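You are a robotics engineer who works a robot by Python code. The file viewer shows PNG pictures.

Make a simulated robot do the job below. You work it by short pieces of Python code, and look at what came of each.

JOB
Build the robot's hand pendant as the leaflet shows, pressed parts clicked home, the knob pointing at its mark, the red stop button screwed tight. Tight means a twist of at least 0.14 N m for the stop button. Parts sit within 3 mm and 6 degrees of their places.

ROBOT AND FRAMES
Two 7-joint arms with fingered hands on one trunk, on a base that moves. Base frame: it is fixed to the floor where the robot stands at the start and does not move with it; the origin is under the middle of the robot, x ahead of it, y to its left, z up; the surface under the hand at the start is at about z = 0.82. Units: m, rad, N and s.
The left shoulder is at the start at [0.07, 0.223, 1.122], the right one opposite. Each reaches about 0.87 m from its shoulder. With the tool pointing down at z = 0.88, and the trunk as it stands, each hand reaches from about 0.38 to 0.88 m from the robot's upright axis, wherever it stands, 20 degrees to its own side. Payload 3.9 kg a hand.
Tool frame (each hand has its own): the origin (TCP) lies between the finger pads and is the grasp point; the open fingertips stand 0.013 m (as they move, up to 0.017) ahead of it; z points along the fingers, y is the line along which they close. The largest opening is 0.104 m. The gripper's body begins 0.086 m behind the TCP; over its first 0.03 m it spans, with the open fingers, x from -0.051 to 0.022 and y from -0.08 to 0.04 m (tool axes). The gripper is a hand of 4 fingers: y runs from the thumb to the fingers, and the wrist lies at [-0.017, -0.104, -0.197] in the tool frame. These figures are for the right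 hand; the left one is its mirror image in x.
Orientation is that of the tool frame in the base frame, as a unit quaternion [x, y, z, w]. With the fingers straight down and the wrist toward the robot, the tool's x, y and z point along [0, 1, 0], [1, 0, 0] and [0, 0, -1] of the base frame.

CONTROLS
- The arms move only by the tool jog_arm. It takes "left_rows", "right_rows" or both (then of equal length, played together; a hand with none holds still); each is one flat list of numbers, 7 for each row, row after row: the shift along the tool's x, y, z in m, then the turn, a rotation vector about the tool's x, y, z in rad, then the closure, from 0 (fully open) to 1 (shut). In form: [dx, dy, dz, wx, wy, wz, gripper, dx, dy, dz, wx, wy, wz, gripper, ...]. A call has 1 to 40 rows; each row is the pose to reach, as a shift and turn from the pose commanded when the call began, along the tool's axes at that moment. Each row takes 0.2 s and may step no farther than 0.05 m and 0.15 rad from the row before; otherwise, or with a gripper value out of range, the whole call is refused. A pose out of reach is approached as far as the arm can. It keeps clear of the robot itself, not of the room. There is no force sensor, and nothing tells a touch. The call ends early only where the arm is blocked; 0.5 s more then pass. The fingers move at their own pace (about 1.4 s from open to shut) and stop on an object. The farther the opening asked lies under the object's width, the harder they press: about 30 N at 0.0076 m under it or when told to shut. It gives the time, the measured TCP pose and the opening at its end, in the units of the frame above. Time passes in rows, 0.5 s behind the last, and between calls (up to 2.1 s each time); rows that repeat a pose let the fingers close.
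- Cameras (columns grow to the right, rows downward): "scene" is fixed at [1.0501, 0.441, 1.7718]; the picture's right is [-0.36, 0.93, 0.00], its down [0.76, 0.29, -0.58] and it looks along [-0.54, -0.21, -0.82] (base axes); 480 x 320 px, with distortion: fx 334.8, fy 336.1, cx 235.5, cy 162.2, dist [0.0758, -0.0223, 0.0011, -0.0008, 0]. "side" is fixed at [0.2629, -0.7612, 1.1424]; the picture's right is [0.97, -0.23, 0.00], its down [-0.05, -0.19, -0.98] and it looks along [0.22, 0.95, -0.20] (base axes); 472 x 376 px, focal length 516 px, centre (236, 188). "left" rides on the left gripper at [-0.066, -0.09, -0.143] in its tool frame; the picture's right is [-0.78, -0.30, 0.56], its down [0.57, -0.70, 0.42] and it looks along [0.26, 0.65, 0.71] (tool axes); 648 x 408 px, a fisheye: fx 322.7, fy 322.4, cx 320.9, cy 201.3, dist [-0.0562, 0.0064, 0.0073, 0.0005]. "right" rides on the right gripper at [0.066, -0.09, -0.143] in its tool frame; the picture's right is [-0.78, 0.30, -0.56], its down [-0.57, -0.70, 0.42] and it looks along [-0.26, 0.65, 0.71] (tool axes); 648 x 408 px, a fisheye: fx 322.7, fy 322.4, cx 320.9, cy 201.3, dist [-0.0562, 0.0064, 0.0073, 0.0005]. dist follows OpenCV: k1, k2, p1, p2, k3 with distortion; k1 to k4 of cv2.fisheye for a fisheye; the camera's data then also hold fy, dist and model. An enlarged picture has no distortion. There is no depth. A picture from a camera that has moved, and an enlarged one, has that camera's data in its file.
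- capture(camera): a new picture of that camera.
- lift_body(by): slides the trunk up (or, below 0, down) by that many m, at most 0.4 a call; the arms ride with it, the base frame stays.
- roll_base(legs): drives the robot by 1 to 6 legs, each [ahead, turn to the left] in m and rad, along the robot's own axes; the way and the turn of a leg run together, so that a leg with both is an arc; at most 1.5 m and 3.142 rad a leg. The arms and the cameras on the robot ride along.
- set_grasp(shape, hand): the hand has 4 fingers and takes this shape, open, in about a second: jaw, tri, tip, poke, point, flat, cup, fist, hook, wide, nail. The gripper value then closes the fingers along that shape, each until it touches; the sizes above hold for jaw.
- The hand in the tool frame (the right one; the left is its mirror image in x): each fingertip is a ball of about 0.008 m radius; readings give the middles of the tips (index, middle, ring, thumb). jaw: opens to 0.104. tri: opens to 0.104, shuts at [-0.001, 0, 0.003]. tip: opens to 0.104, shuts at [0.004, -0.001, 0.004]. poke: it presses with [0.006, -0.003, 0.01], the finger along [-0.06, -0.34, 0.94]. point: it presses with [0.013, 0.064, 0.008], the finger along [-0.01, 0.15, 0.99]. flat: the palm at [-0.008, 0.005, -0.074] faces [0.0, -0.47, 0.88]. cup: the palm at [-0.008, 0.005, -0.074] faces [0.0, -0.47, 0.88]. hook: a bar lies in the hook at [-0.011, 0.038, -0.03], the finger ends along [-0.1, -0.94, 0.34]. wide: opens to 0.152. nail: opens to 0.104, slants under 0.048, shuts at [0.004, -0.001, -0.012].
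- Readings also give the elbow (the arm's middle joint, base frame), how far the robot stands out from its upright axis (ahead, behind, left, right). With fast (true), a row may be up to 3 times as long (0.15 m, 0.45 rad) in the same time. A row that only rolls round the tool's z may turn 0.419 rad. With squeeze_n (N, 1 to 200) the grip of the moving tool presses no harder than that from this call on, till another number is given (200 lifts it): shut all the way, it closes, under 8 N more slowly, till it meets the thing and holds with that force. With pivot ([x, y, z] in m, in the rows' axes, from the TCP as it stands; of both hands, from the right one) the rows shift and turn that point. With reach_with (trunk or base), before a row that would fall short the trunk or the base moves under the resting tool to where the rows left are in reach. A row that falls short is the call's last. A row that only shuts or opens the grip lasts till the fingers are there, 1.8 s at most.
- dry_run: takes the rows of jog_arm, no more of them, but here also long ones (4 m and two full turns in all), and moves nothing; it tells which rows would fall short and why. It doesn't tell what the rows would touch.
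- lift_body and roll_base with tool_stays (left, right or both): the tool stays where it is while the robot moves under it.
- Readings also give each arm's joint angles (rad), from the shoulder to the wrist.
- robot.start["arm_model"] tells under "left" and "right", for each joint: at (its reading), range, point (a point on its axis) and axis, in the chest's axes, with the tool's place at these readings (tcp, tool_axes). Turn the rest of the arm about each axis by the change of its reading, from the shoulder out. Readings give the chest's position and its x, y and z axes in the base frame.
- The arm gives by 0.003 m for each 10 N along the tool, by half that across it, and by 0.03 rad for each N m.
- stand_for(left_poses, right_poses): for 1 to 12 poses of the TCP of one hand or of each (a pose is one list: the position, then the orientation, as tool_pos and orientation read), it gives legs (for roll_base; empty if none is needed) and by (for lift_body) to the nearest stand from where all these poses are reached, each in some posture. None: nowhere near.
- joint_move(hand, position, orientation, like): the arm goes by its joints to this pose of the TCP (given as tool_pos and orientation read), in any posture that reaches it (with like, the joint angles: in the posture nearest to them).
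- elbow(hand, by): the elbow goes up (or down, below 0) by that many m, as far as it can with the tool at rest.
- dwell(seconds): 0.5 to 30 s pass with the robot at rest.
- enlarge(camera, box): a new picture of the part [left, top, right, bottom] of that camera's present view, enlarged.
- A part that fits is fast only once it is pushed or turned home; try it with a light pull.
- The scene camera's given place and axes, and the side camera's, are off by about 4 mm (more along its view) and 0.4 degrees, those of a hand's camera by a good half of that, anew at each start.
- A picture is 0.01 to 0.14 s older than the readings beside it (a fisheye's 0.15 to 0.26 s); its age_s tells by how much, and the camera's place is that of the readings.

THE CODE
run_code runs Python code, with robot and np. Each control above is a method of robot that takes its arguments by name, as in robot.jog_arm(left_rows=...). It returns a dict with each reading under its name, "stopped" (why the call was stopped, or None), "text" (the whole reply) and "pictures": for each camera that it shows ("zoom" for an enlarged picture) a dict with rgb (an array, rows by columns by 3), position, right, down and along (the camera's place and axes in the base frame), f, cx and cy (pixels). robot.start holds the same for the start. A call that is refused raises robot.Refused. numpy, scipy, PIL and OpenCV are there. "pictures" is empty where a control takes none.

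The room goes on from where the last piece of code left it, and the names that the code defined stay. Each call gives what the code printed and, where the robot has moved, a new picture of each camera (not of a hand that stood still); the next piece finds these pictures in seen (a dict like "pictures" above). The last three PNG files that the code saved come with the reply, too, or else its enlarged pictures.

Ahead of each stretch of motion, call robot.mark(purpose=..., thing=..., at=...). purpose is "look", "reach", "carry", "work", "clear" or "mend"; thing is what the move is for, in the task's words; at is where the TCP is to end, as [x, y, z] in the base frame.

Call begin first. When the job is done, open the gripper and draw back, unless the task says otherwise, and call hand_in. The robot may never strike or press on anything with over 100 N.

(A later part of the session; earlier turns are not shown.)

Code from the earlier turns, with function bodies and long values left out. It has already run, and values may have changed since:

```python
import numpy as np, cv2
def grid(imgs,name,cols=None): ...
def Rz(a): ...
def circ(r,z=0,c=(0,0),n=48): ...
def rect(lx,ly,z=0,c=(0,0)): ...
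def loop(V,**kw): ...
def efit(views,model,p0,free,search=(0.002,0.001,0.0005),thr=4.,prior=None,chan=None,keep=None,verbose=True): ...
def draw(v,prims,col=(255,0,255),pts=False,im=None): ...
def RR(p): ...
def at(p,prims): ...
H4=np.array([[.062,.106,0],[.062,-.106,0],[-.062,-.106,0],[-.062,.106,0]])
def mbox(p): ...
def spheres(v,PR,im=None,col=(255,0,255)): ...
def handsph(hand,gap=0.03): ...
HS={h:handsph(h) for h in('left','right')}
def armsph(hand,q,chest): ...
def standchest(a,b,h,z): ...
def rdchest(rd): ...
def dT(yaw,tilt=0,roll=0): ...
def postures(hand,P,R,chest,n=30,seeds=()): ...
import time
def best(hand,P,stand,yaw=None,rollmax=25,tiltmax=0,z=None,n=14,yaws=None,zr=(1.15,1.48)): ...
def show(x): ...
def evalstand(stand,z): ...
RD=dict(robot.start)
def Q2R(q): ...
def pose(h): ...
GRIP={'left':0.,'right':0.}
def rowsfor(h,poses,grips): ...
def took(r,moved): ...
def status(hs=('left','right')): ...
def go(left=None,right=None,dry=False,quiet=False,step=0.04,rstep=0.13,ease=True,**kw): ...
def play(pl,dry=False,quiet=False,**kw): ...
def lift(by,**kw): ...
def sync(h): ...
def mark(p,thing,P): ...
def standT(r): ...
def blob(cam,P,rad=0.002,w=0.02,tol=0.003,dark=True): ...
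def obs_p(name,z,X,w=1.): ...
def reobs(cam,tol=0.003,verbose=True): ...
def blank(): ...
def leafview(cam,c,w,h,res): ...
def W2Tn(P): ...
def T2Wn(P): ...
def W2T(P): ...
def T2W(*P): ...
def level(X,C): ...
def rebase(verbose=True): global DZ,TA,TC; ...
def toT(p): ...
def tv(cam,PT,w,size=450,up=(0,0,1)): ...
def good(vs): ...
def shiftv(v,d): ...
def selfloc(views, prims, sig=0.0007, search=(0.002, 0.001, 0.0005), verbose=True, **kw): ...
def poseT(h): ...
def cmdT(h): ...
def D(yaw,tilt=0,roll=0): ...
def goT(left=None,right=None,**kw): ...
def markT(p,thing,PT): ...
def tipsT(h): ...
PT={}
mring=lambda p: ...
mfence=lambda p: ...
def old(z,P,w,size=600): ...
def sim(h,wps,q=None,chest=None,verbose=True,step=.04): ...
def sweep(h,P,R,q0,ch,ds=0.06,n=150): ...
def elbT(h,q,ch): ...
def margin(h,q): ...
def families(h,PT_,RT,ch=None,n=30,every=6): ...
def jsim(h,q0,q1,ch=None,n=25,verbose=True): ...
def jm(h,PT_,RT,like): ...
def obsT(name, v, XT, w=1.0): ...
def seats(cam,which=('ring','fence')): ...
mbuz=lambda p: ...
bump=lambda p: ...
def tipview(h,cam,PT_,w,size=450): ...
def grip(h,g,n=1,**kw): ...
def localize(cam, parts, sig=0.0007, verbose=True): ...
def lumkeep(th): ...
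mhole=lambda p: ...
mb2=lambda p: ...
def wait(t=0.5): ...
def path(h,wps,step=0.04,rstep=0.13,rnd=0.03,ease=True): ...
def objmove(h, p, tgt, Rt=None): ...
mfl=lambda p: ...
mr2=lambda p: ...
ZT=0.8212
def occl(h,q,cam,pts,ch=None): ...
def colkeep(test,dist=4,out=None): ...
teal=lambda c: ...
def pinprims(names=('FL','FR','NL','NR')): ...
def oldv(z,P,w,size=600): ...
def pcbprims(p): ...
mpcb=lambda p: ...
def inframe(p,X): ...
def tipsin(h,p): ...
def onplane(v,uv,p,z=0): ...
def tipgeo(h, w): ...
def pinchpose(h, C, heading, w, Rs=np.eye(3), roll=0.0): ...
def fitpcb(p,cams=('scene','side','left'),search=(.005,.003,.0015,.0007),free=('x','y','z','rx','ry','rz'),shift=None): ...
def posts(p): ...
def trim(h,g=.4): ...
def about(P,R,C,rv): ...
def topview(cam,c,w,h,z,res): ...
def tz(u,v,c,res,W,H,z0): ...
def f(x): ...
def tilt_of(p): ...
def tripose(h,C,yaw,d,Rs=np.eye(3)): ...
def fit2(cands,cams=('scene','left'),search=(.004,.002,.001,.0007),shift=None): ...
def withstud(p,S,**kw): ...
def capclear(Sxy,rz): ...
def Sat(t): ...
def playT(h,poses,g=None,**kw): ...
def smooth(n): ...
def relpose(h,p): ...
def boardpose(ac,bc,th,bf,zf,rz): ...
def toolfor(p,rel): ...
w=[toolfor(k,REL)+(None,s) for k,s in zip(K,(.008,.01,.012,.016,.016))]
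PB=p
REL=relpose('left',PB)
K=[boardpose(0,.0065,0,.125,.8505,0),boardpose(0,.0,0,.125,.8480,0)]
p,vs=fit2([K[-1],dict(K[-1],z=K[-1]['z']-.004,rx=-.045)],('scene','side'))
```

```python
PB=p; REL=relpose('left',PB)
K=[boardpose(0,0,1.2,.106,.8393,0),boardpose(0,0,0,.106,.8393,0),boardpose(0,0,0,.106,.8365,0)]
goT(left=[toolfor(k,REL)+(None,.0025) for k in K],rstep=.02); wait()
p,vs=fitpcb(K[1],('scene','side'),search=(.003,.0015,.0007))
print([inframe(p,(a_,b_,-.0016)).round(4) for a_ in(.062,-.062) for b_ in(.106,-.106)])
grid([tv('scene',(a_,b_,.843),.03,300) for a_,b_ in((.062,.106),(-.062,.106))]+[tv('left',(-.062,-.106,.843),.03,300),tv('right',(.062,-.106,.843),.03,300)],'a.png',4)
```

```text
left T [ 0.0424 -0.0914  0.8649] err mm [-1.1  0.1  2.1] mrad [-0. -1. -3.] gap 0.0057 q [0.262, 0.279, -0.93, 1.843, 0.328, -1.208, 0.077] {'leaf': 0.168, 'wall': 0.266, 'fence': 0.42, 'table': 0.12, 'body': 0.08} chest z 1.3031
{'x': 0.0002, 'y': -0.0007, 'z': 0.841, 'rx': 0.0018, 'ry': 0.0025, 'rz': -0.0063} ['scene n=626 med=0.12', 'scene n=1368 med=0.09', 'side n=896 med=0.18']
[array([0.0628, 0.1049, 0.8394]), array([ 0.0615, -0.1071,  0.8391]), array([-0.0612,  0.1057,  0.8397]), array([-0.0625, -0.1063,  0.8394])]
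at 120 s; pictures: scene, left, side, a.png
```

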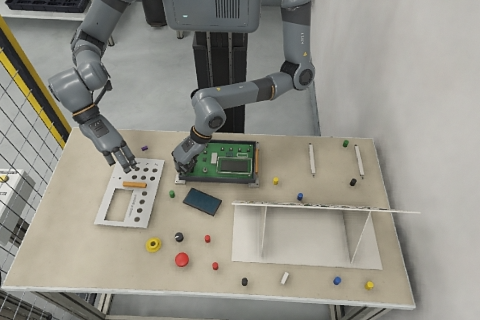

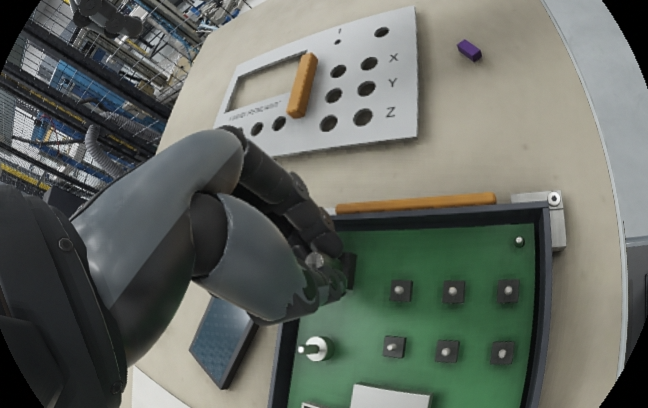

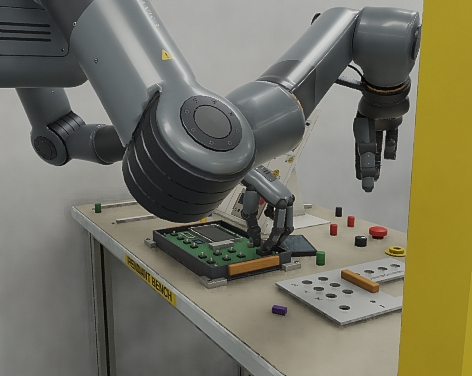

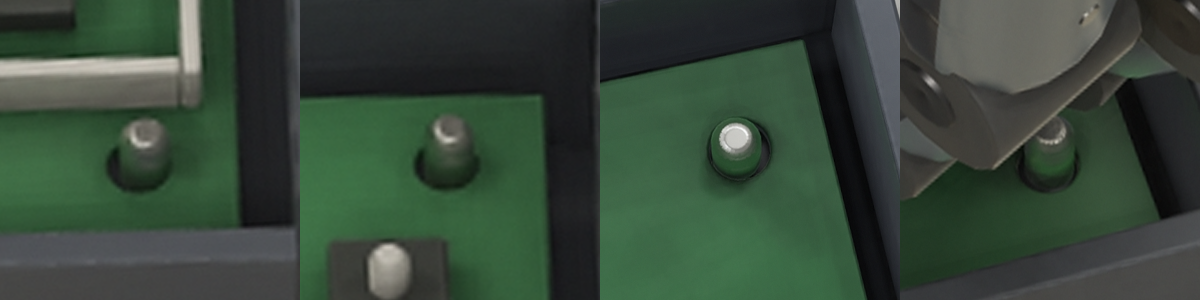

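```python
Pc,Rc=cmdT('left'); P1,R1=about(Pc+[0,.0007,.0024],Rc,(0,0,0),[0,0,.004])
goT(left=[(P1,R1,None,.002)],quiet=True)
grip('left',0.76,squeeze_n=15)
markT('clear','circuit board',P1+[0,0,.04])
p,vs=fitpcb(K[1],('scene','side'),search=(.002,.001,.0007)); PB=p
mrim=lambda p: at(p,[loop(rect(.1596,.2496,.8511))]+[loop(circ(.0015,.8474,h[:2],16),pol=1) for h in H4])
vs2=[tv('scene',(0,b_,.85),.18,700) for b_ in(-.06,.06)]+[tv('side',(0,-.06,.85),.2,700)]
TR=efit(vs2,mrim,dict(x=0,y=0,z=0,rz=0),['x','y','rz'],search=(.001,.0007))
pu=PT['purple']; vs3=[tv(c,(pu['x'],pu['y'],.826),.04,400) for c in('scene','side','right')]
PU=efit(vs3[:2],mbox,dict(pu,z=ZT,h=.0092,lx=.02,ly=.01),['x','y','rz','h'],search=(.002,.001,.0005))
grid([draw(v,mbox(PU)) for v in vs3],'a.png',3)
```

```text
left gap 0.0257 [[-9.1, 19.8, 2.8], [10.9, 20.1, 4.2], [29.6, -7.3, -54.7], [-0.2, -21.8, 2.6]]
{'x': 0.0006, 'y': 0.0002, 'z': 0.8411, 'rx': -0.0013, 'ry': 0.0026, 'rz': 0.0025} ['scene n=538 med=0.11', 'scene n=1371 med=0.09', 'side n=910 med=0.19']
{'x': 0.0004, 'y': 0.0003, 'rz': -0.0016} ['scene n=275 med=0.26', 'scene n=441 med=0.21', 'side n=348 med=0.17']
{'x': -0.0469, 'y': -0.2659, 'rz': 2.1573, 'h': 0.0095} ['scene n=292 med=0.05', 'side n=226 med=0.03']
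at 122 s; pictures: scene, left, side, a.png
```

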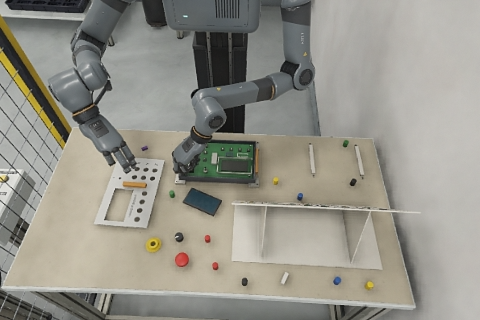

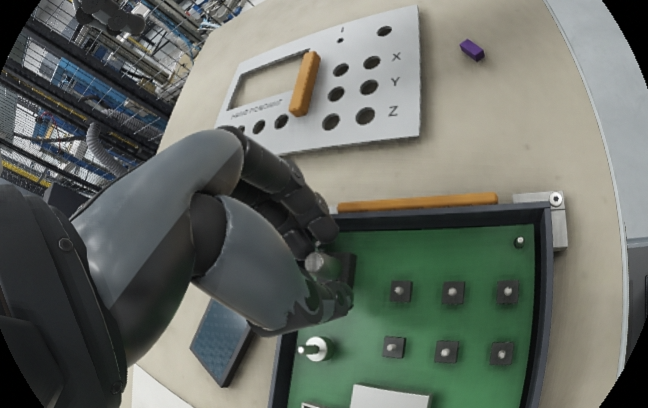

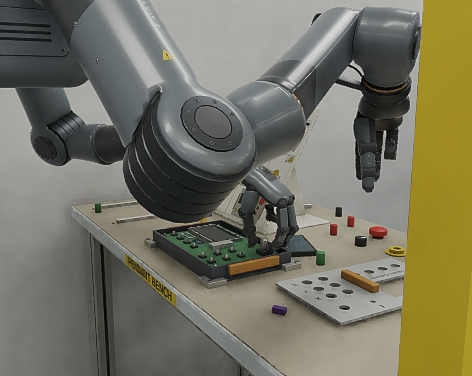

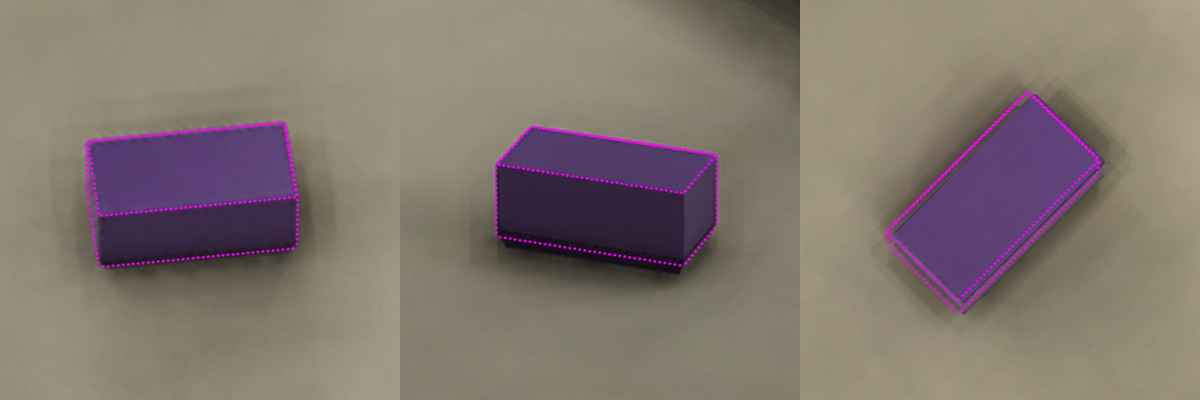

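```python
def shape(h,s):
    r=robot.set_grasp(shape=s,hand=h); took(r,(h,)); GRIP[h]=0
def armgap(ql,qr,ch=None):
    ch=ch or rdchest(RD); A,ra,_=armsph('left',np.array(ql),ch); B,rb,_=armsph('right',np.array(qr),ch)
    return round(float((np.linalg.norm(A[:,None]-B[None],axis=2)-ra[:,None]-rb[None]).min()),3)
hd=np.degrees(PU['rz'])-180
G,Rg=pinchpose('left',(PU['x'],PU['y'],ZT+.0088),hd,.021)
Pc,Rc=cmdT('left')
w=[(Pc+[0,0,.035],None,.7,.02),(G+[0,0,.06],Rg,.68),(G+[0,0,.018],None,.68,.02)]
q,m=sim('left',w+[(G,None)]); print(armgap(q,RD['right_joint angles']),hd)
goT(left=w[:1],quiet=True); shape('left','tip')
markT('reach','purple plug',G)
goT(left=w[1:]); wait(); trim('left'); reobs('left')
v=tv('left',(PU['x'],PU['y'],.835),.06,600); PUl=efit([v],mbox,PU,['x','y','rz'],search=(.003,.0015,.0007))
print(tipsin('left',PUl)[[0,3]],tipsin('left',PU)[[0,3]])
grid([spheres(v,[(t,.008) for t in tipsT('left')],draw(v,mbox(PUl))),tipview('left','side',(PU['x'],PU['y'],.84),.08,600)],'a.png')
```

```text
sim left 11 rows err 0.0001 {'leaf': 0.168, 'wall': 0.266, 'fence': 0.258, 'table': 0.102, 'body': -0.007} [ 0.18 -0.09 -1.26  1.45 -0.26 -1.03  0.67]
0.116 -56.398633942769536
left T [-0.0455 -0.2631  0.8495] err mm [-1.3  0.3 -1.7] mrad [ 0.  0. -3.] gap 0.0332 q [0.318, -0.03, -1.339, 1.525, -0.166, -1.101, 0.784] {'leaf': 0.342, 'wall': 0.332, 'fence': 0.257, 'table': 0.113, 'body': 0.006} chest z 1.3034
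left 72 {'scFR': [-0.4, -1.2]}
{'x': -0.047, 'y': -0.2664, 'rz': 2.1565} ['left n=280 med=0.09']
[[-23.    0.1  24.4]
 [ 26.9   3.2  24.5]] [[-23.3   0.5  24.4]
 [ 26.6   3.6  24.5]]
at 127 s; pictures: scene, left, side, a.png
```

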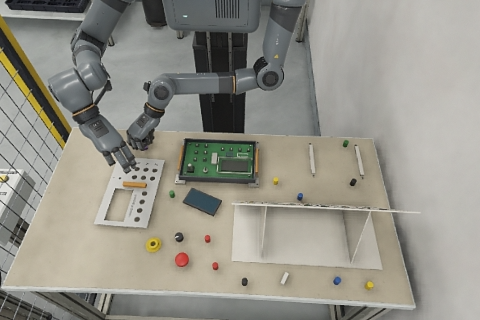

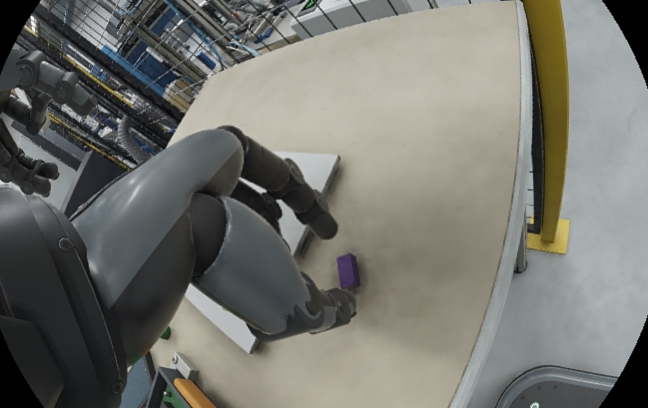

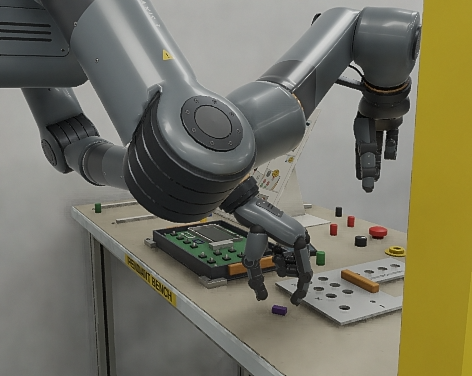

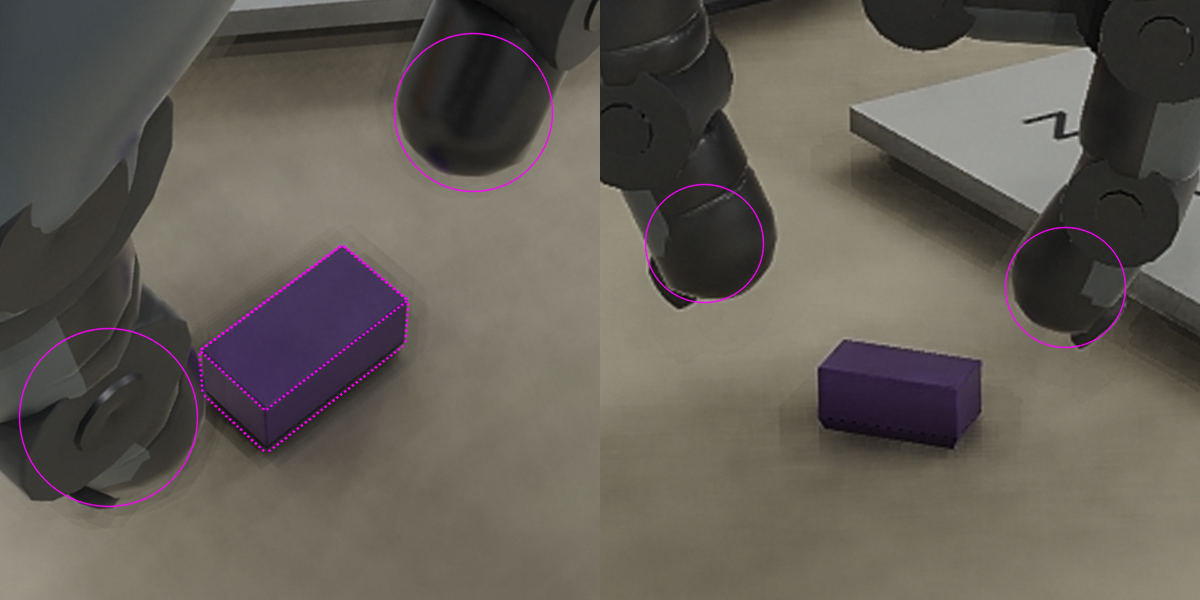

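```python
Pc,Rc=cmdT('left'); G=Pc+RR(PU)@[-.0015,-.001,-.0158]
goT(left=[(G+[0,0,.008],None,.72,.005),(G,None,None,.004)]); print(tipsin('left',PU)[[0,3]])
grip('left',1.0,squeeze_n=4); print(tipsin('left',PU)[[0,3]])
markT('carry','purple plug',(-.0214,.035,.853))
goT(left=[(G+[0,0,.02],None,None,.006)]); print(np.round(np.array(RD['left_fingertips'])*1e3,1).tolist())
grid([tv(c,(PU['x'],PU['y'],.845),.06,500) for c in('left','side')],'a.png')
```

```text
left T [-0.0441 -0.264   0.8357] err mm [-1.1  0.   0.9] mrad [ 0. -1. -3.] gap 0.0311 q [0.328, -0.03, -1.353, 1.478, -0.169, -1.059, 0.812] {'leaf': 0.338, 'wall': 0.332, 'fence': 0.256, 'table': 0.101, 'body': 0.006} chest z 1.3032
[[-23.4   0.1  10.9]
 [ 22.1   1.9  10.8]]
left gap 0.0184 [[-7.9, 15.7, 4.0], [10.9, -3.3, -49.2], [30.0, -7.1, -57.2], [0.2, -15.3, 3.8]]
[[-16.8   1.2  10.5]
 [ 15.2   0.3   9.9]]
left T [-0.0434 -0.2644  0.8544] err mm [-0.3 -0.3 -0.4] mrad [-1. -4. -3.] gap 0.017 q [0.394, -0.005, -1.379, 1.543, -0.117, -1.119, 0.85] {'leaf': 0.34, 'wall': 0.332, 'fence': 0.256, 'table': 0.114, 'body': 0.014} chest z 1.3034
[[-7.9, 15.7, 4.0], [10.6, -2.3, -54.3], [30.2, -6.1, -60.0], [0.2, -15.3, 3.8]]
at 131 s; pictures: scene, left, side, a.png
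```

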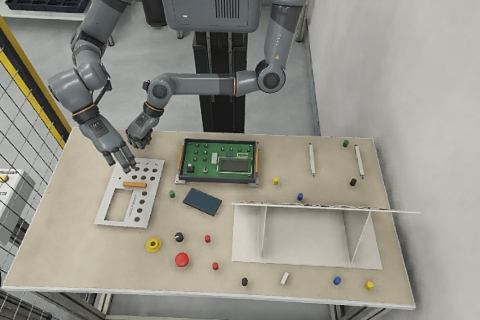

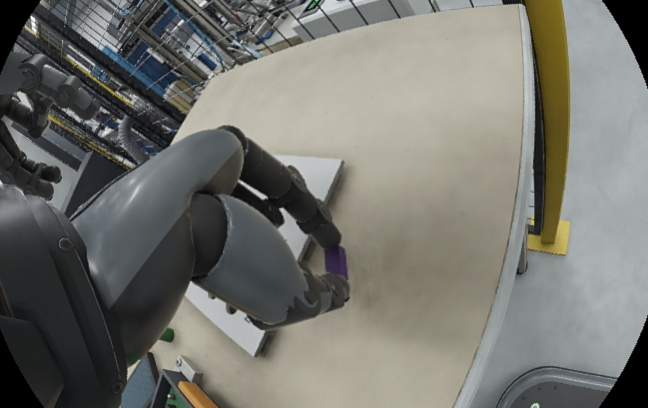

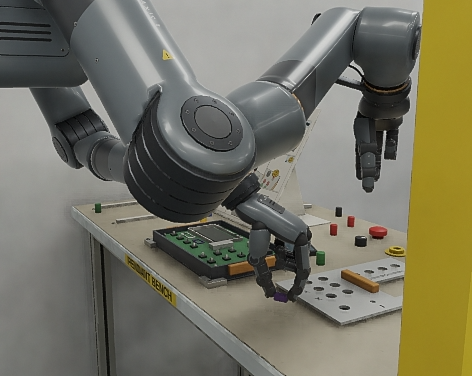

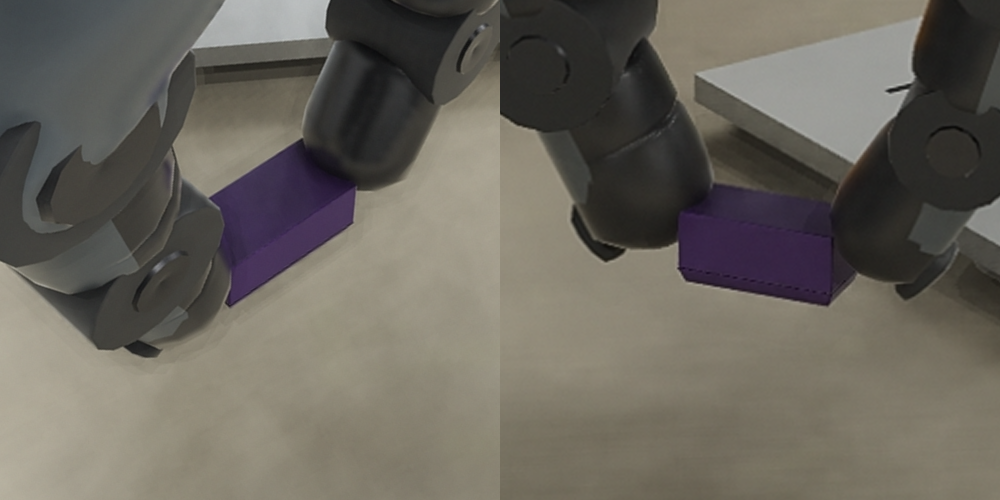

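```python
purple=lambda c:(c[:,2]>1.35*c[:,1]+2)&(c[:,0]>1.1*c[:,1])
wait()
vs=[tv(c,(PU['x'],PU['y'],.845),.045,500) for c in('left','side')]
p=efit(vs,mbox,dict(PU,z=ZT+.019,rx=0,ry=0),['x','y','z','rz','rx','ry'],search=(.002,.001,.0005),keep=colkeep(purple))
grid([draw(v,mbox(p),pts=True) for v in vs],'b.png')
SOCK=inframe(PB,(-.022,.035,0)); RT=Rz(PB['rz']+np.pi/2)
if abs(p['rx'])<.2 and abs(p['ry'])<.2:
    P1,R1=objmove('left',p,SOCK+[0,0,.0065],RT); Pc,Rc=cmdT('left')
    w=[(Pc+[0,.03,.045],None),(P1+[0,-.03,.04],R1),(P1+[0,0,.02],None),(P1,None,None,.01)]; sim('left',w)
    goT(left=w,step=.035); wait(); trim('left'); print(np.round(np.array(RD['left_fingertips'])*1e3,1).tolist())
    grid([tv(c,SOCK+[0,0,.008],.06,450) for c in('left','side','scene')],'a.png',3)
```

```text
{'x': -0.0446, 'y': -0.2672, 'z': 0.8405, 'rz': 2.1142, 'rx': 0.0116, 'ry': -0.0001} ['left n=160 med=0.03', 'side n=147 med=0.05']
sim left 12 rows err 0.0001 {'leaf': 0.139, 'wall': 0.082, 'fence': 0.265, 'table': 0.116, 'body': 0.02} [ 0.4   1.08 -1.19  2.21  0.8  -0.63 -0.08]
left T [-0.0186  0.0365  0.8616] err mm [-0.  -0.7 -0.4] mrad [-3.  3.  4.] gap 0.0166 q [0.38, 1.066, -1.173, 2.215, 0.794, -0.651, -0.082] {'leaf': 0.141, 'wall': 0.085, 'fence': 0.552, 'table': 0.149, 'body': 0.125} chest z 1.3029
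[[-7.9, 15.7, 4.0], [10.6, -2.3, -54.3], [30.2, -6.1, -60.0], [0.2, -15.3, 3.8]]
at 135 s; pictures: scene, left, side, b.png, a.png
```

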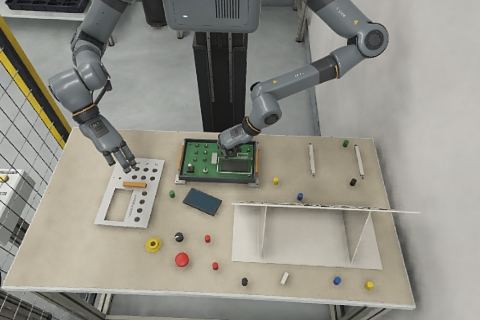

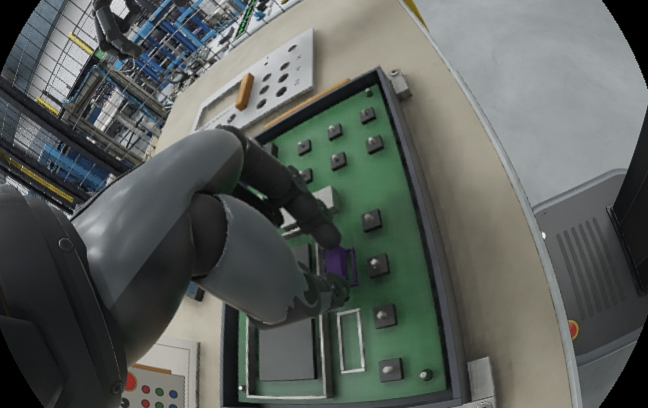

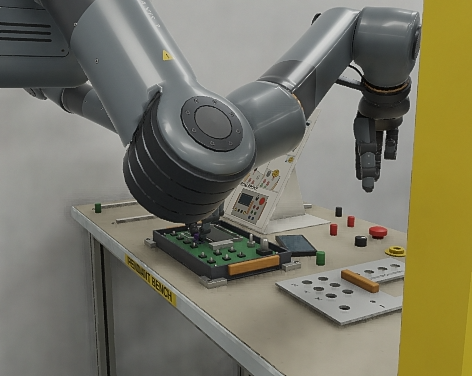

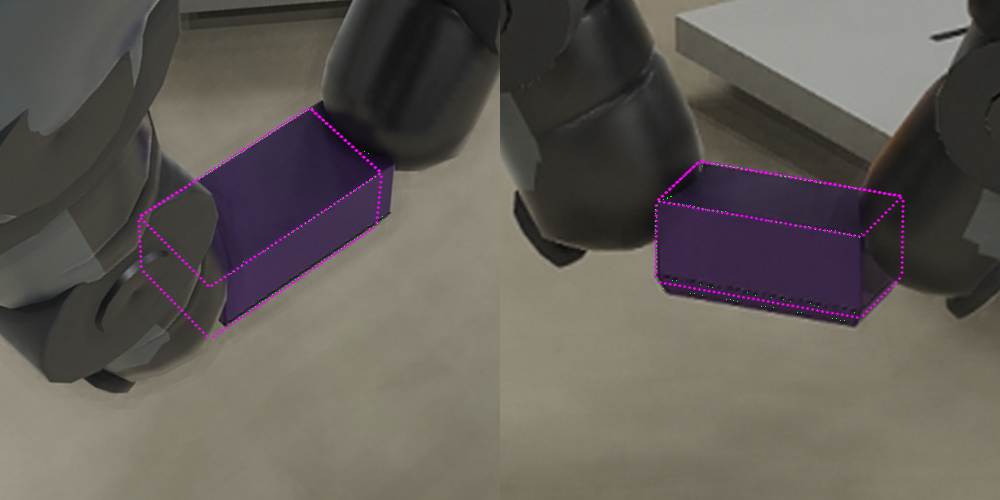

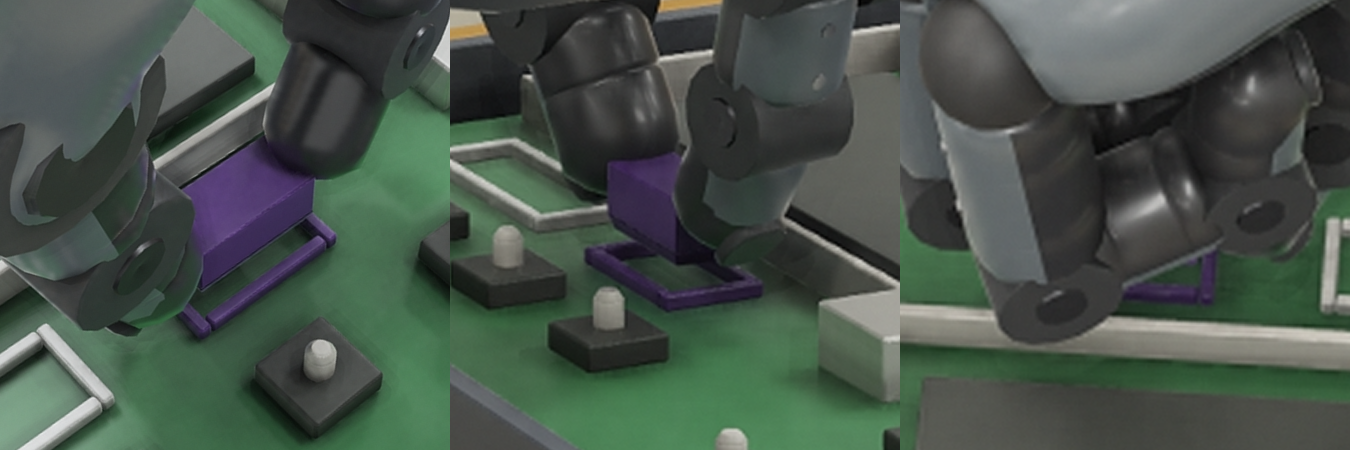

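```python
SW=[(-.044,b) for b in(.1,.07,.04,.01)]+[(a,b) for a in(.004,-.026,-.056) for b in(-.048,-.08)]
def pcbloc(p): return at(p,pcbprims(p)[5:]+[loop(rect(.0118,.0118,.0035,c)) for c in SW])
SHIFTS=[]
def camloc(cam,C,w,prims,sig=.001,search=(.002,.001,.0005)):
    v=tv(cam,C,w,700); d=selfloc([v],prims,sig,search=search); SHIFTS.append((cam,poseT(cam)[1].T@d)); print('shift',np.round(d*1e3,2),'tool',np.round(SHIFTS[-1][1]*1e3,2)); return d,v
d,v0=camloc('left',SOCK+[-.01,0,0],.13,pcbloc(PB))
vs=[shiftv(tv('left',SOCK+[0,0,.008],.045,500),d),tv('side',SOCK+[0,0,.008],.045,500)]
p0=dict(PU,x=SOCK[0],y=SOCK[1]-.001,z=SOCK[2]+.0065,rz=PB['rz']+np.pi/2,rx=0,ry=0)
p=efit(vs,mbox,p0,['x','y','z','rz','rx','ry'],search=(.002,.001,.0005),keep=colkeep(purple)); print(SOCK)
grid([draw(v,mbox(p)+pcbloc(PB),pts=True) for v in vs],'a.png')
```

```text
{'x': -0.0004, 'y': -0.0015, 'z': -0.0008} ['left n=1003 med=0.14']
shift [0.37 1.48 0.82] tool [ 0.76 -1.29 -0.87]
{'x': -0.0215, 'y': 0.0354, 'z': 0.8465, 'rz': 1.5493, 'rx': -0.0537, 'ry': 0.0053} ['left n=166 med=0.07', 'side n=102 med=0.11']
[-0.0215  0.0351  0.8412]
at 135 s; pictures: a.png
```

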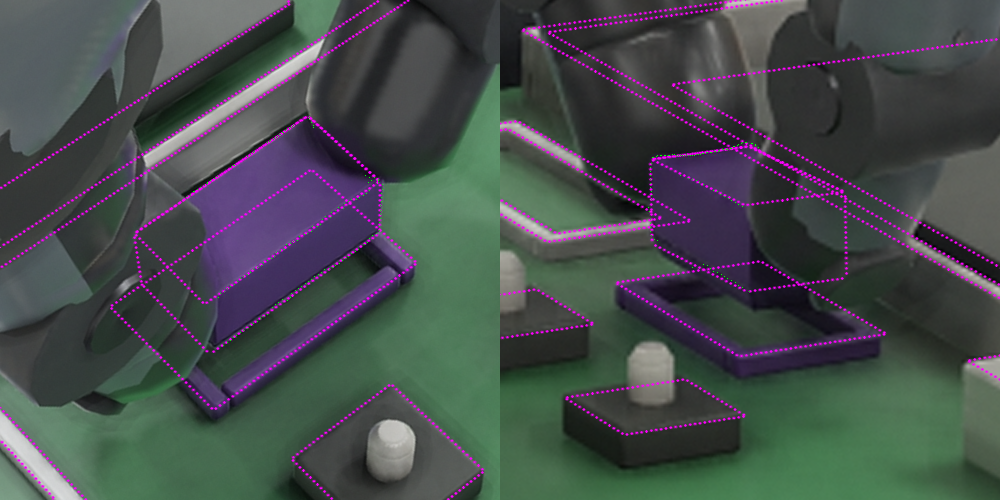

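```python
p['rx']*=.5
P1,R1=objmove('left',p,SOCK+[0,0,.0035],RT); P2,_=objmove('left',p,SOCK+[0,0,.0006],RT)
goT(left=[(P1,R1,None,.002),(P2,None,None,.0015)])
grip('left',0.76)
markT('work','purple plug',SOCK+[0,0,.02])
Pp,Rp_=pinchpose('left',SOCK+[0,0,.0092+.0093+.004],-90,.0)
goT(left=[(P2+[0,0,.013],None,None,.008)],quiet=True); wait()
d,v0=camloc('left',SOCK+[-.01,0,0],.13,pcbloc(PB))
vs=[shiftv(tv('left',SOCK+[0,0,.005],.045,500),d),tv('side',SOCK+[0,0,.005],.045,500)]
mtop=lambda p: at(p,[loop(rect(p['lx']-.0002,p['ly']-.0002,p['h']))])
p2=efit(vs,mtop,dict(p0,y=SOCK[1],z=SOCK[2]+.001),['x','y','z','rz','rx','ry'],search=(.0015,.001,.0005),keep=colkeep(purple))
grid([draw(v,mbox(p2),pts=True) for v in vs],'a.png')
```

```text
left T [-0.0193  0.0361  0.8562] err mm [-0.6 -0.2 -1. ] mrad [-1.  0. -4.] gap 0.0166 q [0.363, 1.044, -1.171, 2.211, 0.728, -0.684, -0.038] {'leaf': 0.139, 'wall': 0.089, 'fence': 0.551, 'table': 0.149, 'body': 0.121} chest z 1.3029
left gap 0.0244 [[-8.7, 19.0, 4.2], [11.3, -3.9, -46.3], [29.6, -6.8, -55.4], [-0.6, -20.5, 2.4]]
{'x': 0.0011, 'y': -0.001, 'z': -0.0009} ['left n=1021 med=0.14']
shift [-1.12  1.02  0.88] tool [-0.77 -1.3  -0.9 ]
{'x': -0.0219, 'y': 0.035, 'z': 0.8425, 'rz': 1.6232, 'rx': 0.0038, 'ry': 0.0002} ['left n=134 med=0.03', 'side n=97 med=0.03']
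at 139 s; pictures: scene, left, side, a.png
```

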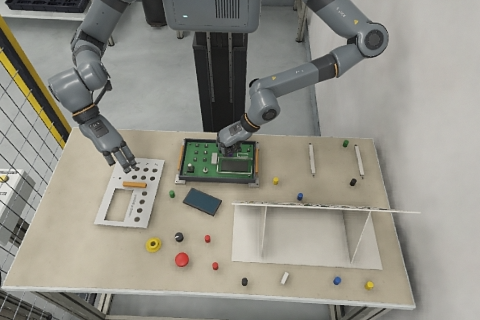

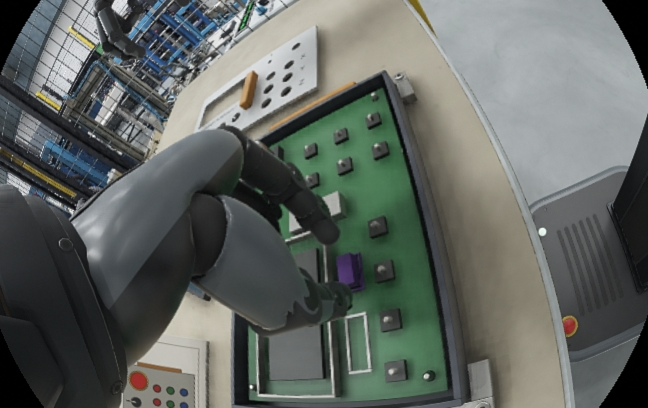

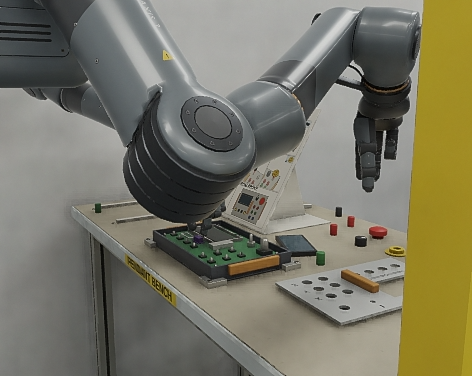

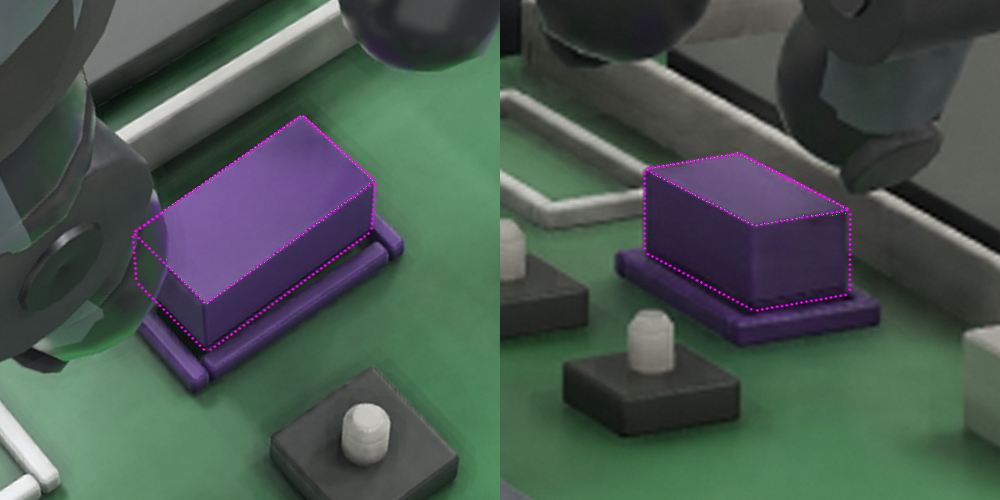

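```python
def shutpose(h,C,heading,shape_='tip'):
    s=1 if h=='right' else -1
    R=D(heading-s*14); return np.array(C)-R@np.array([s*.0035,-.001,.012]),R
Ptop=np.array([p2['x'],p2['y'],SOCK[2]+.0093])
Pp,Rp_=shutpose('left',Ptop,-90)
grip('left',1.0,squeeze_n=4)
goT(left=[(Pp+[0,0,.002],Rp_,None,.003),(Pp-[0,0,.0075],None,None,.003)]); print(np.round(np.array(RD['left_fingertips'])*1e3,1).tolist())
va=tv('side',SOCK+[0,0,.008],.045,500)
goT(left=[(Pp+[0,0,.012],None,None,.008)],quiet=True)
vs=[tv('side',SOCK+[0,0,.005],.045,500)]
p3=efit(vs,mtop,dict(p2,rx=0,ry=0,z=SOCK[2]+.0005),['x','z','rz'],search=(.0015,.001,.0005),keep=colkeep(purple))
grid([va,draw(vs[0],mbox(p3))],'a.png')
```

```text
left gap 0.0 [[-6.8, 3.0, 3.8], [10.5, -4.0, -48.5], [30.2, -6.9, -56.6], [0.0, -7.0, 3.1]]
left T [-0.0183  0.0348  0.8638] err mm [-0.1 -0.1  8.8] mrad [-2. -2. -1.] gap 0.0 q [0.419, 1.049, -1.189, 2.211, 0.815, -0.696, -0.106] {'leaf': 0.143, 'wall': 0.089, 'fence': 0.549, 'table': 0.154, 'body': 0.128} chest z 1.3029
[[-6.8, 3.0, 3.8], [11.5, -4.3, -54.3], [29.6, -6.0, -60.7], [0.8, -6.9, 3.0]]
{'x': -0.0215, 'z': 0.8412, 'rz': 1.5922} ['side n=98 med=0.03']
at 143 s; pictures: scene, left, side, a.png
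```

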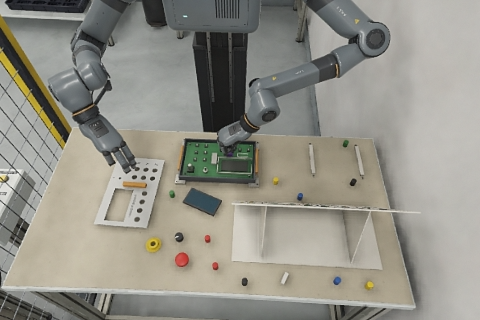

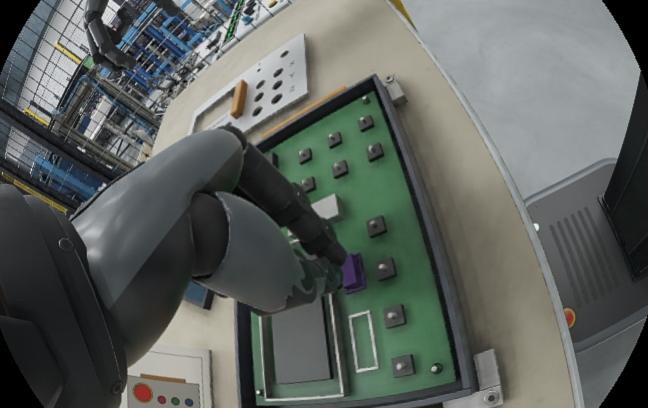

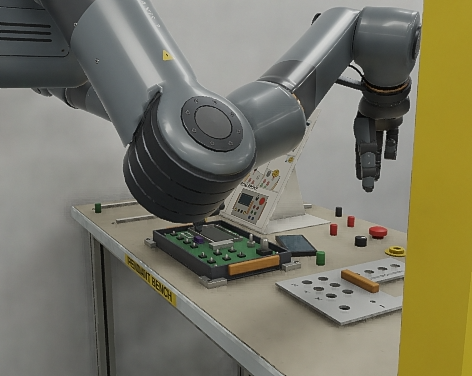

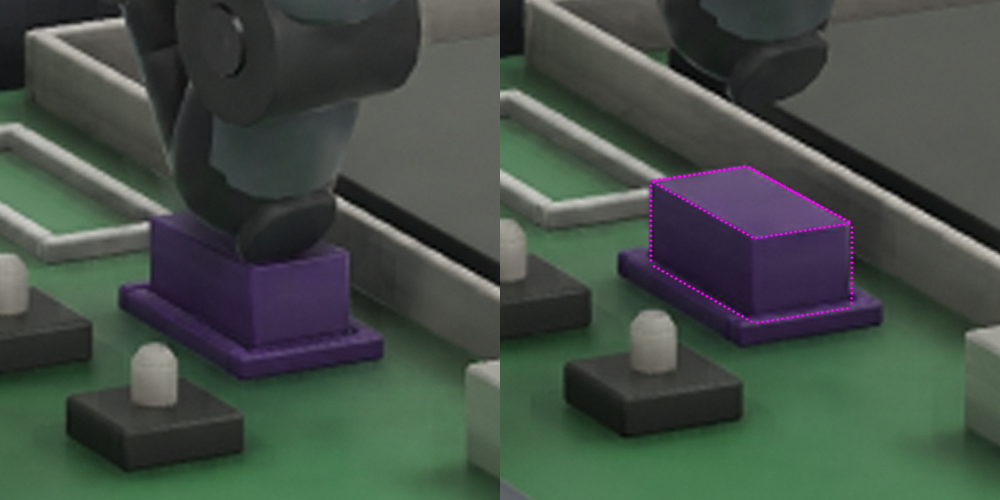

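```python
Pq,Rq=pinchpose('left',SOCK+[0,0,.0102],-90,.021)
goT(left=[(Pq+[0,0,.014],Rq,.74,.004)],quiet=True); grip('left',.74)
goT(left=[(Pq,None,None,.007)],quiet=True)
grip('left',1.0,squeeze_n=2)
goT(left=[(Pq+[0,0,.003],None,None,.0015)])
v=tv('side',SOCK+[0,0,.005],.05,600)
grid([draw(v,mbox(p3)+pcbloc(PB))],'a.png')
```

```text
left gap 0.0257 [[-8.8, 21.4, 4.4], [11.0, -3.2, -45.7], [30.2, -6.9, -53.7], [-0.1, -21.6, 3.0]]
left gap 0.0187 [[-7.2, 15.6, 4.3], [11.5, -3.5, -48.2], [29.9, -6.6, -55.2], [0.7, -17.1, 1.3]]
left T [-0.0175  0.0365  0.8576] err mm [0.4 0.8 0. ] mrad [ 5. -1.  0.] gap 0.0181 q [0.41, 1.059, -1.192, 2.201, 0.831, -0.658, -0.141] {'leaf': 0.14, 'wall': 0.087, 'fence': 0.552, 'table': 0.146, 'body': 0.129} chest z 1.3022
at 147 s; pictures: scene, left, side, a.png
```

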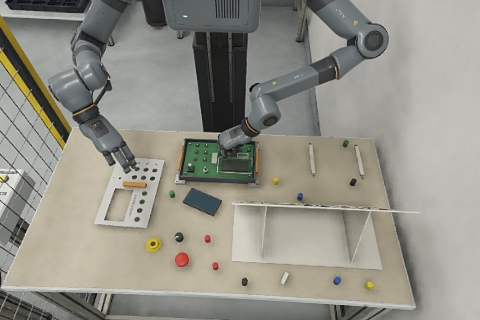

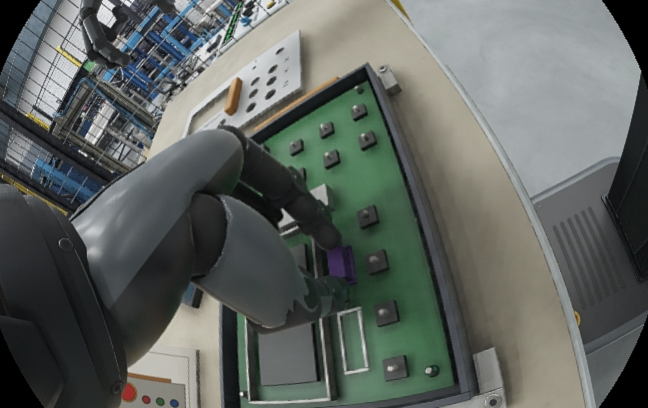

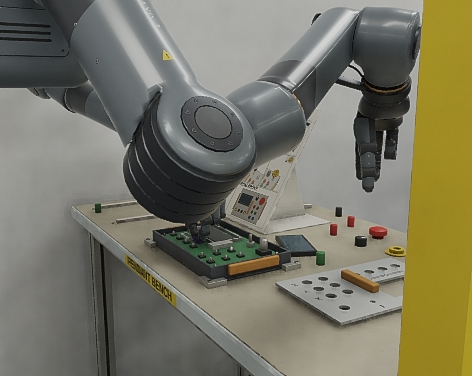

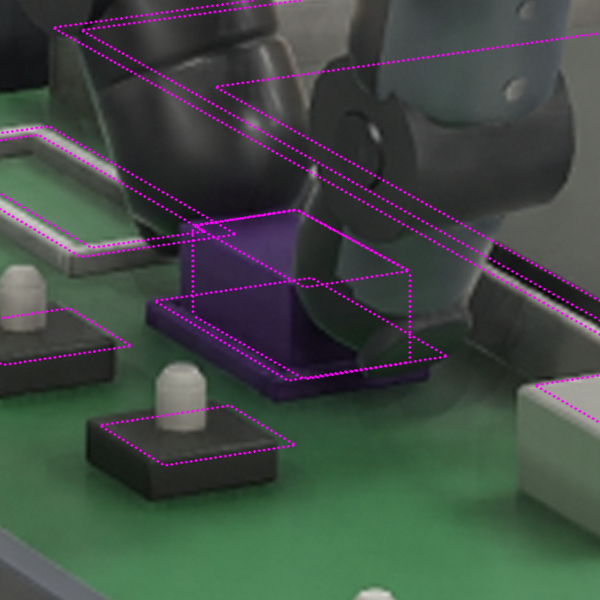

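```python
grip('left',0.74)
PB,vs=fitpcb(PB,('scene','side'),search=(.002,.001,.0007))
HS['left']=handsph('left',.04); HS['right']=handsph('right',.04)
wp=PT['white']; v=tv('scene',(wp['x'],wp['y'],.826),.05,400)
WH=efit([v],mbox,dict(wp,z=ZT,h=.0093,lx=.032,ly=.01),['x','y','rz'],search=(.002,.001,.0005)); grid([draw(v,mbox(WH))],'a.png')
hdW=np.degrees(WH['rz'])+180
t0=time.time(); RES={}
for hand,stands in(('left',[(-.14,-.027,0),(-.14,.0,-.2),(-.17,-.027,0)]),('right',[(-.14,-.027,0),(-.15,.0,.25),(-.17,.03,.35)])):
    G,Rg=pinchpose(hand,(WH['x'],WH['y'],ZT+.0095),hdW,.033); yaw=np.degrees(np.arctan2(Rg[1,1],Rg[0,1]))
    for st in stands:
        r=best(hand,T2W(G),st,yaw=yaw,rollmax=4,n=10); RES[hand,st]=r
        print(hand,st); [print('      ',show(x),elbT(hand,x[:7],standchest(*st,x[7])).round(2)) for x in r[:3]]
print(time.time()-t0)
```

```text
left gap 0.0272 [[-8.5, 20.0, 4.0], [11.2, -2.8, -47.6], [29.9, -7.2, -54.5], [0.9, -22.4, 3.3]]
{'x': -0.0002, 'y': 0.0009, 'z': 0.8411, 'rx': 0.0007, 'ry': 0.0017, 'rz': -0.0038} ['scene n=717 med=0.11', 'scene n=1312 med=0.11', 'side n=748 med=0.20']
{'x': 0.3794, 'y': 0.2097, 'rz': -0.4722} ['scene n=329 med=0.06']
left (-0.14, -0.027, 0)
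       clr 0.025 z 1.36 yaw 164 roll 4 tilt -0 q [1.05, 0.3, -1.96, 0.19, -1.05, 1.6, -0.27] [0.19 0.21 1.22]
       clr 0.025 z 1.25 yaw 164 roll 4 tilt -0 q [1.51, 0.6, -2.41, 0.92, -0.63, 1.44, -0.12] [0.23 0.26 1.25]
       clr 0.025 z 1.38 yaw 164 roll 4 tilt -0 q [1.05, 0.08, 2.09, 0.25, 1.2, 1.57, -0.45] [0.19 0.2  1.23]
left (-0.14, 0.0, -0.2)
       clr 0.025 z 1.40 yaw 164 roll 4 tilt -0 q [0.77, 0.56, -1.09, 0.47, -1.79, 1.61, -0.11] [0.21 0.26 1.23]
       clr 0.025 z 1.24 yaw 164 roll 4 tilt -0 q [1.18, 1.02, -1.75, 1.14, -1.16, 1.57, 0.13] [0.24 0.34 1.22]
       clr 0.025 z 1.28 yaw 164 roll 4 tilt -0 q [1.44, 0.87, -2.1, 1.39, 2.25, -1.31, -2.8] [0.27 0.29 1.29]
left (-0.17, -0.027, 0)
       clr 0.025 z 1.19 yaw 164 roll 4 tilt -0 q [1.6, 0.61, -2.42, 0.87, -0.6, 1.56, -0.15] [0.2  0.26 1.22]
       clr 0.025 z 1.26 yaw 164 roll 4 tilt -0 q [1.54, -0.12, 2.42, 0.95, 0.92, 1.54, -0.72] [0.19 0.1  1.23]
       clr 0.025 z 1.24 yaw 164 roll 4 tilt -0 q [1.4, 0.58, -2.15, 0.7, -0.84, 1.61, -0.13] [0.2  0.26 1.21]
right (-0.14, -0.027, 0)
right (-0.15, 0.0, 0.25)
       clr 0.069 z 1.16 yaw 142 roll -2 tilt -0 q [1.18, 0.19, -0.97, 0.56, -1.41, 1.48, 1.34] [ 0.24 -0.1   1.07]
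       clr 0.069 z 1.16 yaw 142 roll -2 tilt -0 q [1.48, 0.3, -1.92, 0.71, -0.4, 1.21, 1.19] [ 0.27 -0.1   1.14]
       clr 0.068 z 1.15 yaw 142 roll -3 tilt -0 q [1.57, 0.32, -2.07, 0.78, -0.22, 1.16, 1.14] [ 0.27 -0.1   1.15]
right (-0.17, 0.03, 0.35)
       clr 0.070 z 1.15 yaw 142 roll 1 tilt -0 q [1.22, 0.48, -1.29, 0.74, -1.04, 1.43, 1.37] [ 0.26 -0.1   1.08]
       clr 0.069 z 1.20 yaw 142 roll -2 tilt -0 q [1.28, 0.5, -1.65, 0.77, -0.7, 1.22, 1.21] [ 0.27 -0.1   1.14]
       clr 0.002 z 1.31 yaw 142 roll -1 tilt -0 q [1.29, -0.14, 2.42, 0.5, 1.64, 1.39, 0.68] [0.2  0.01 1.2 ]
11.571674346923828
at 149 s; pictures: scene, left, side, a.png
```

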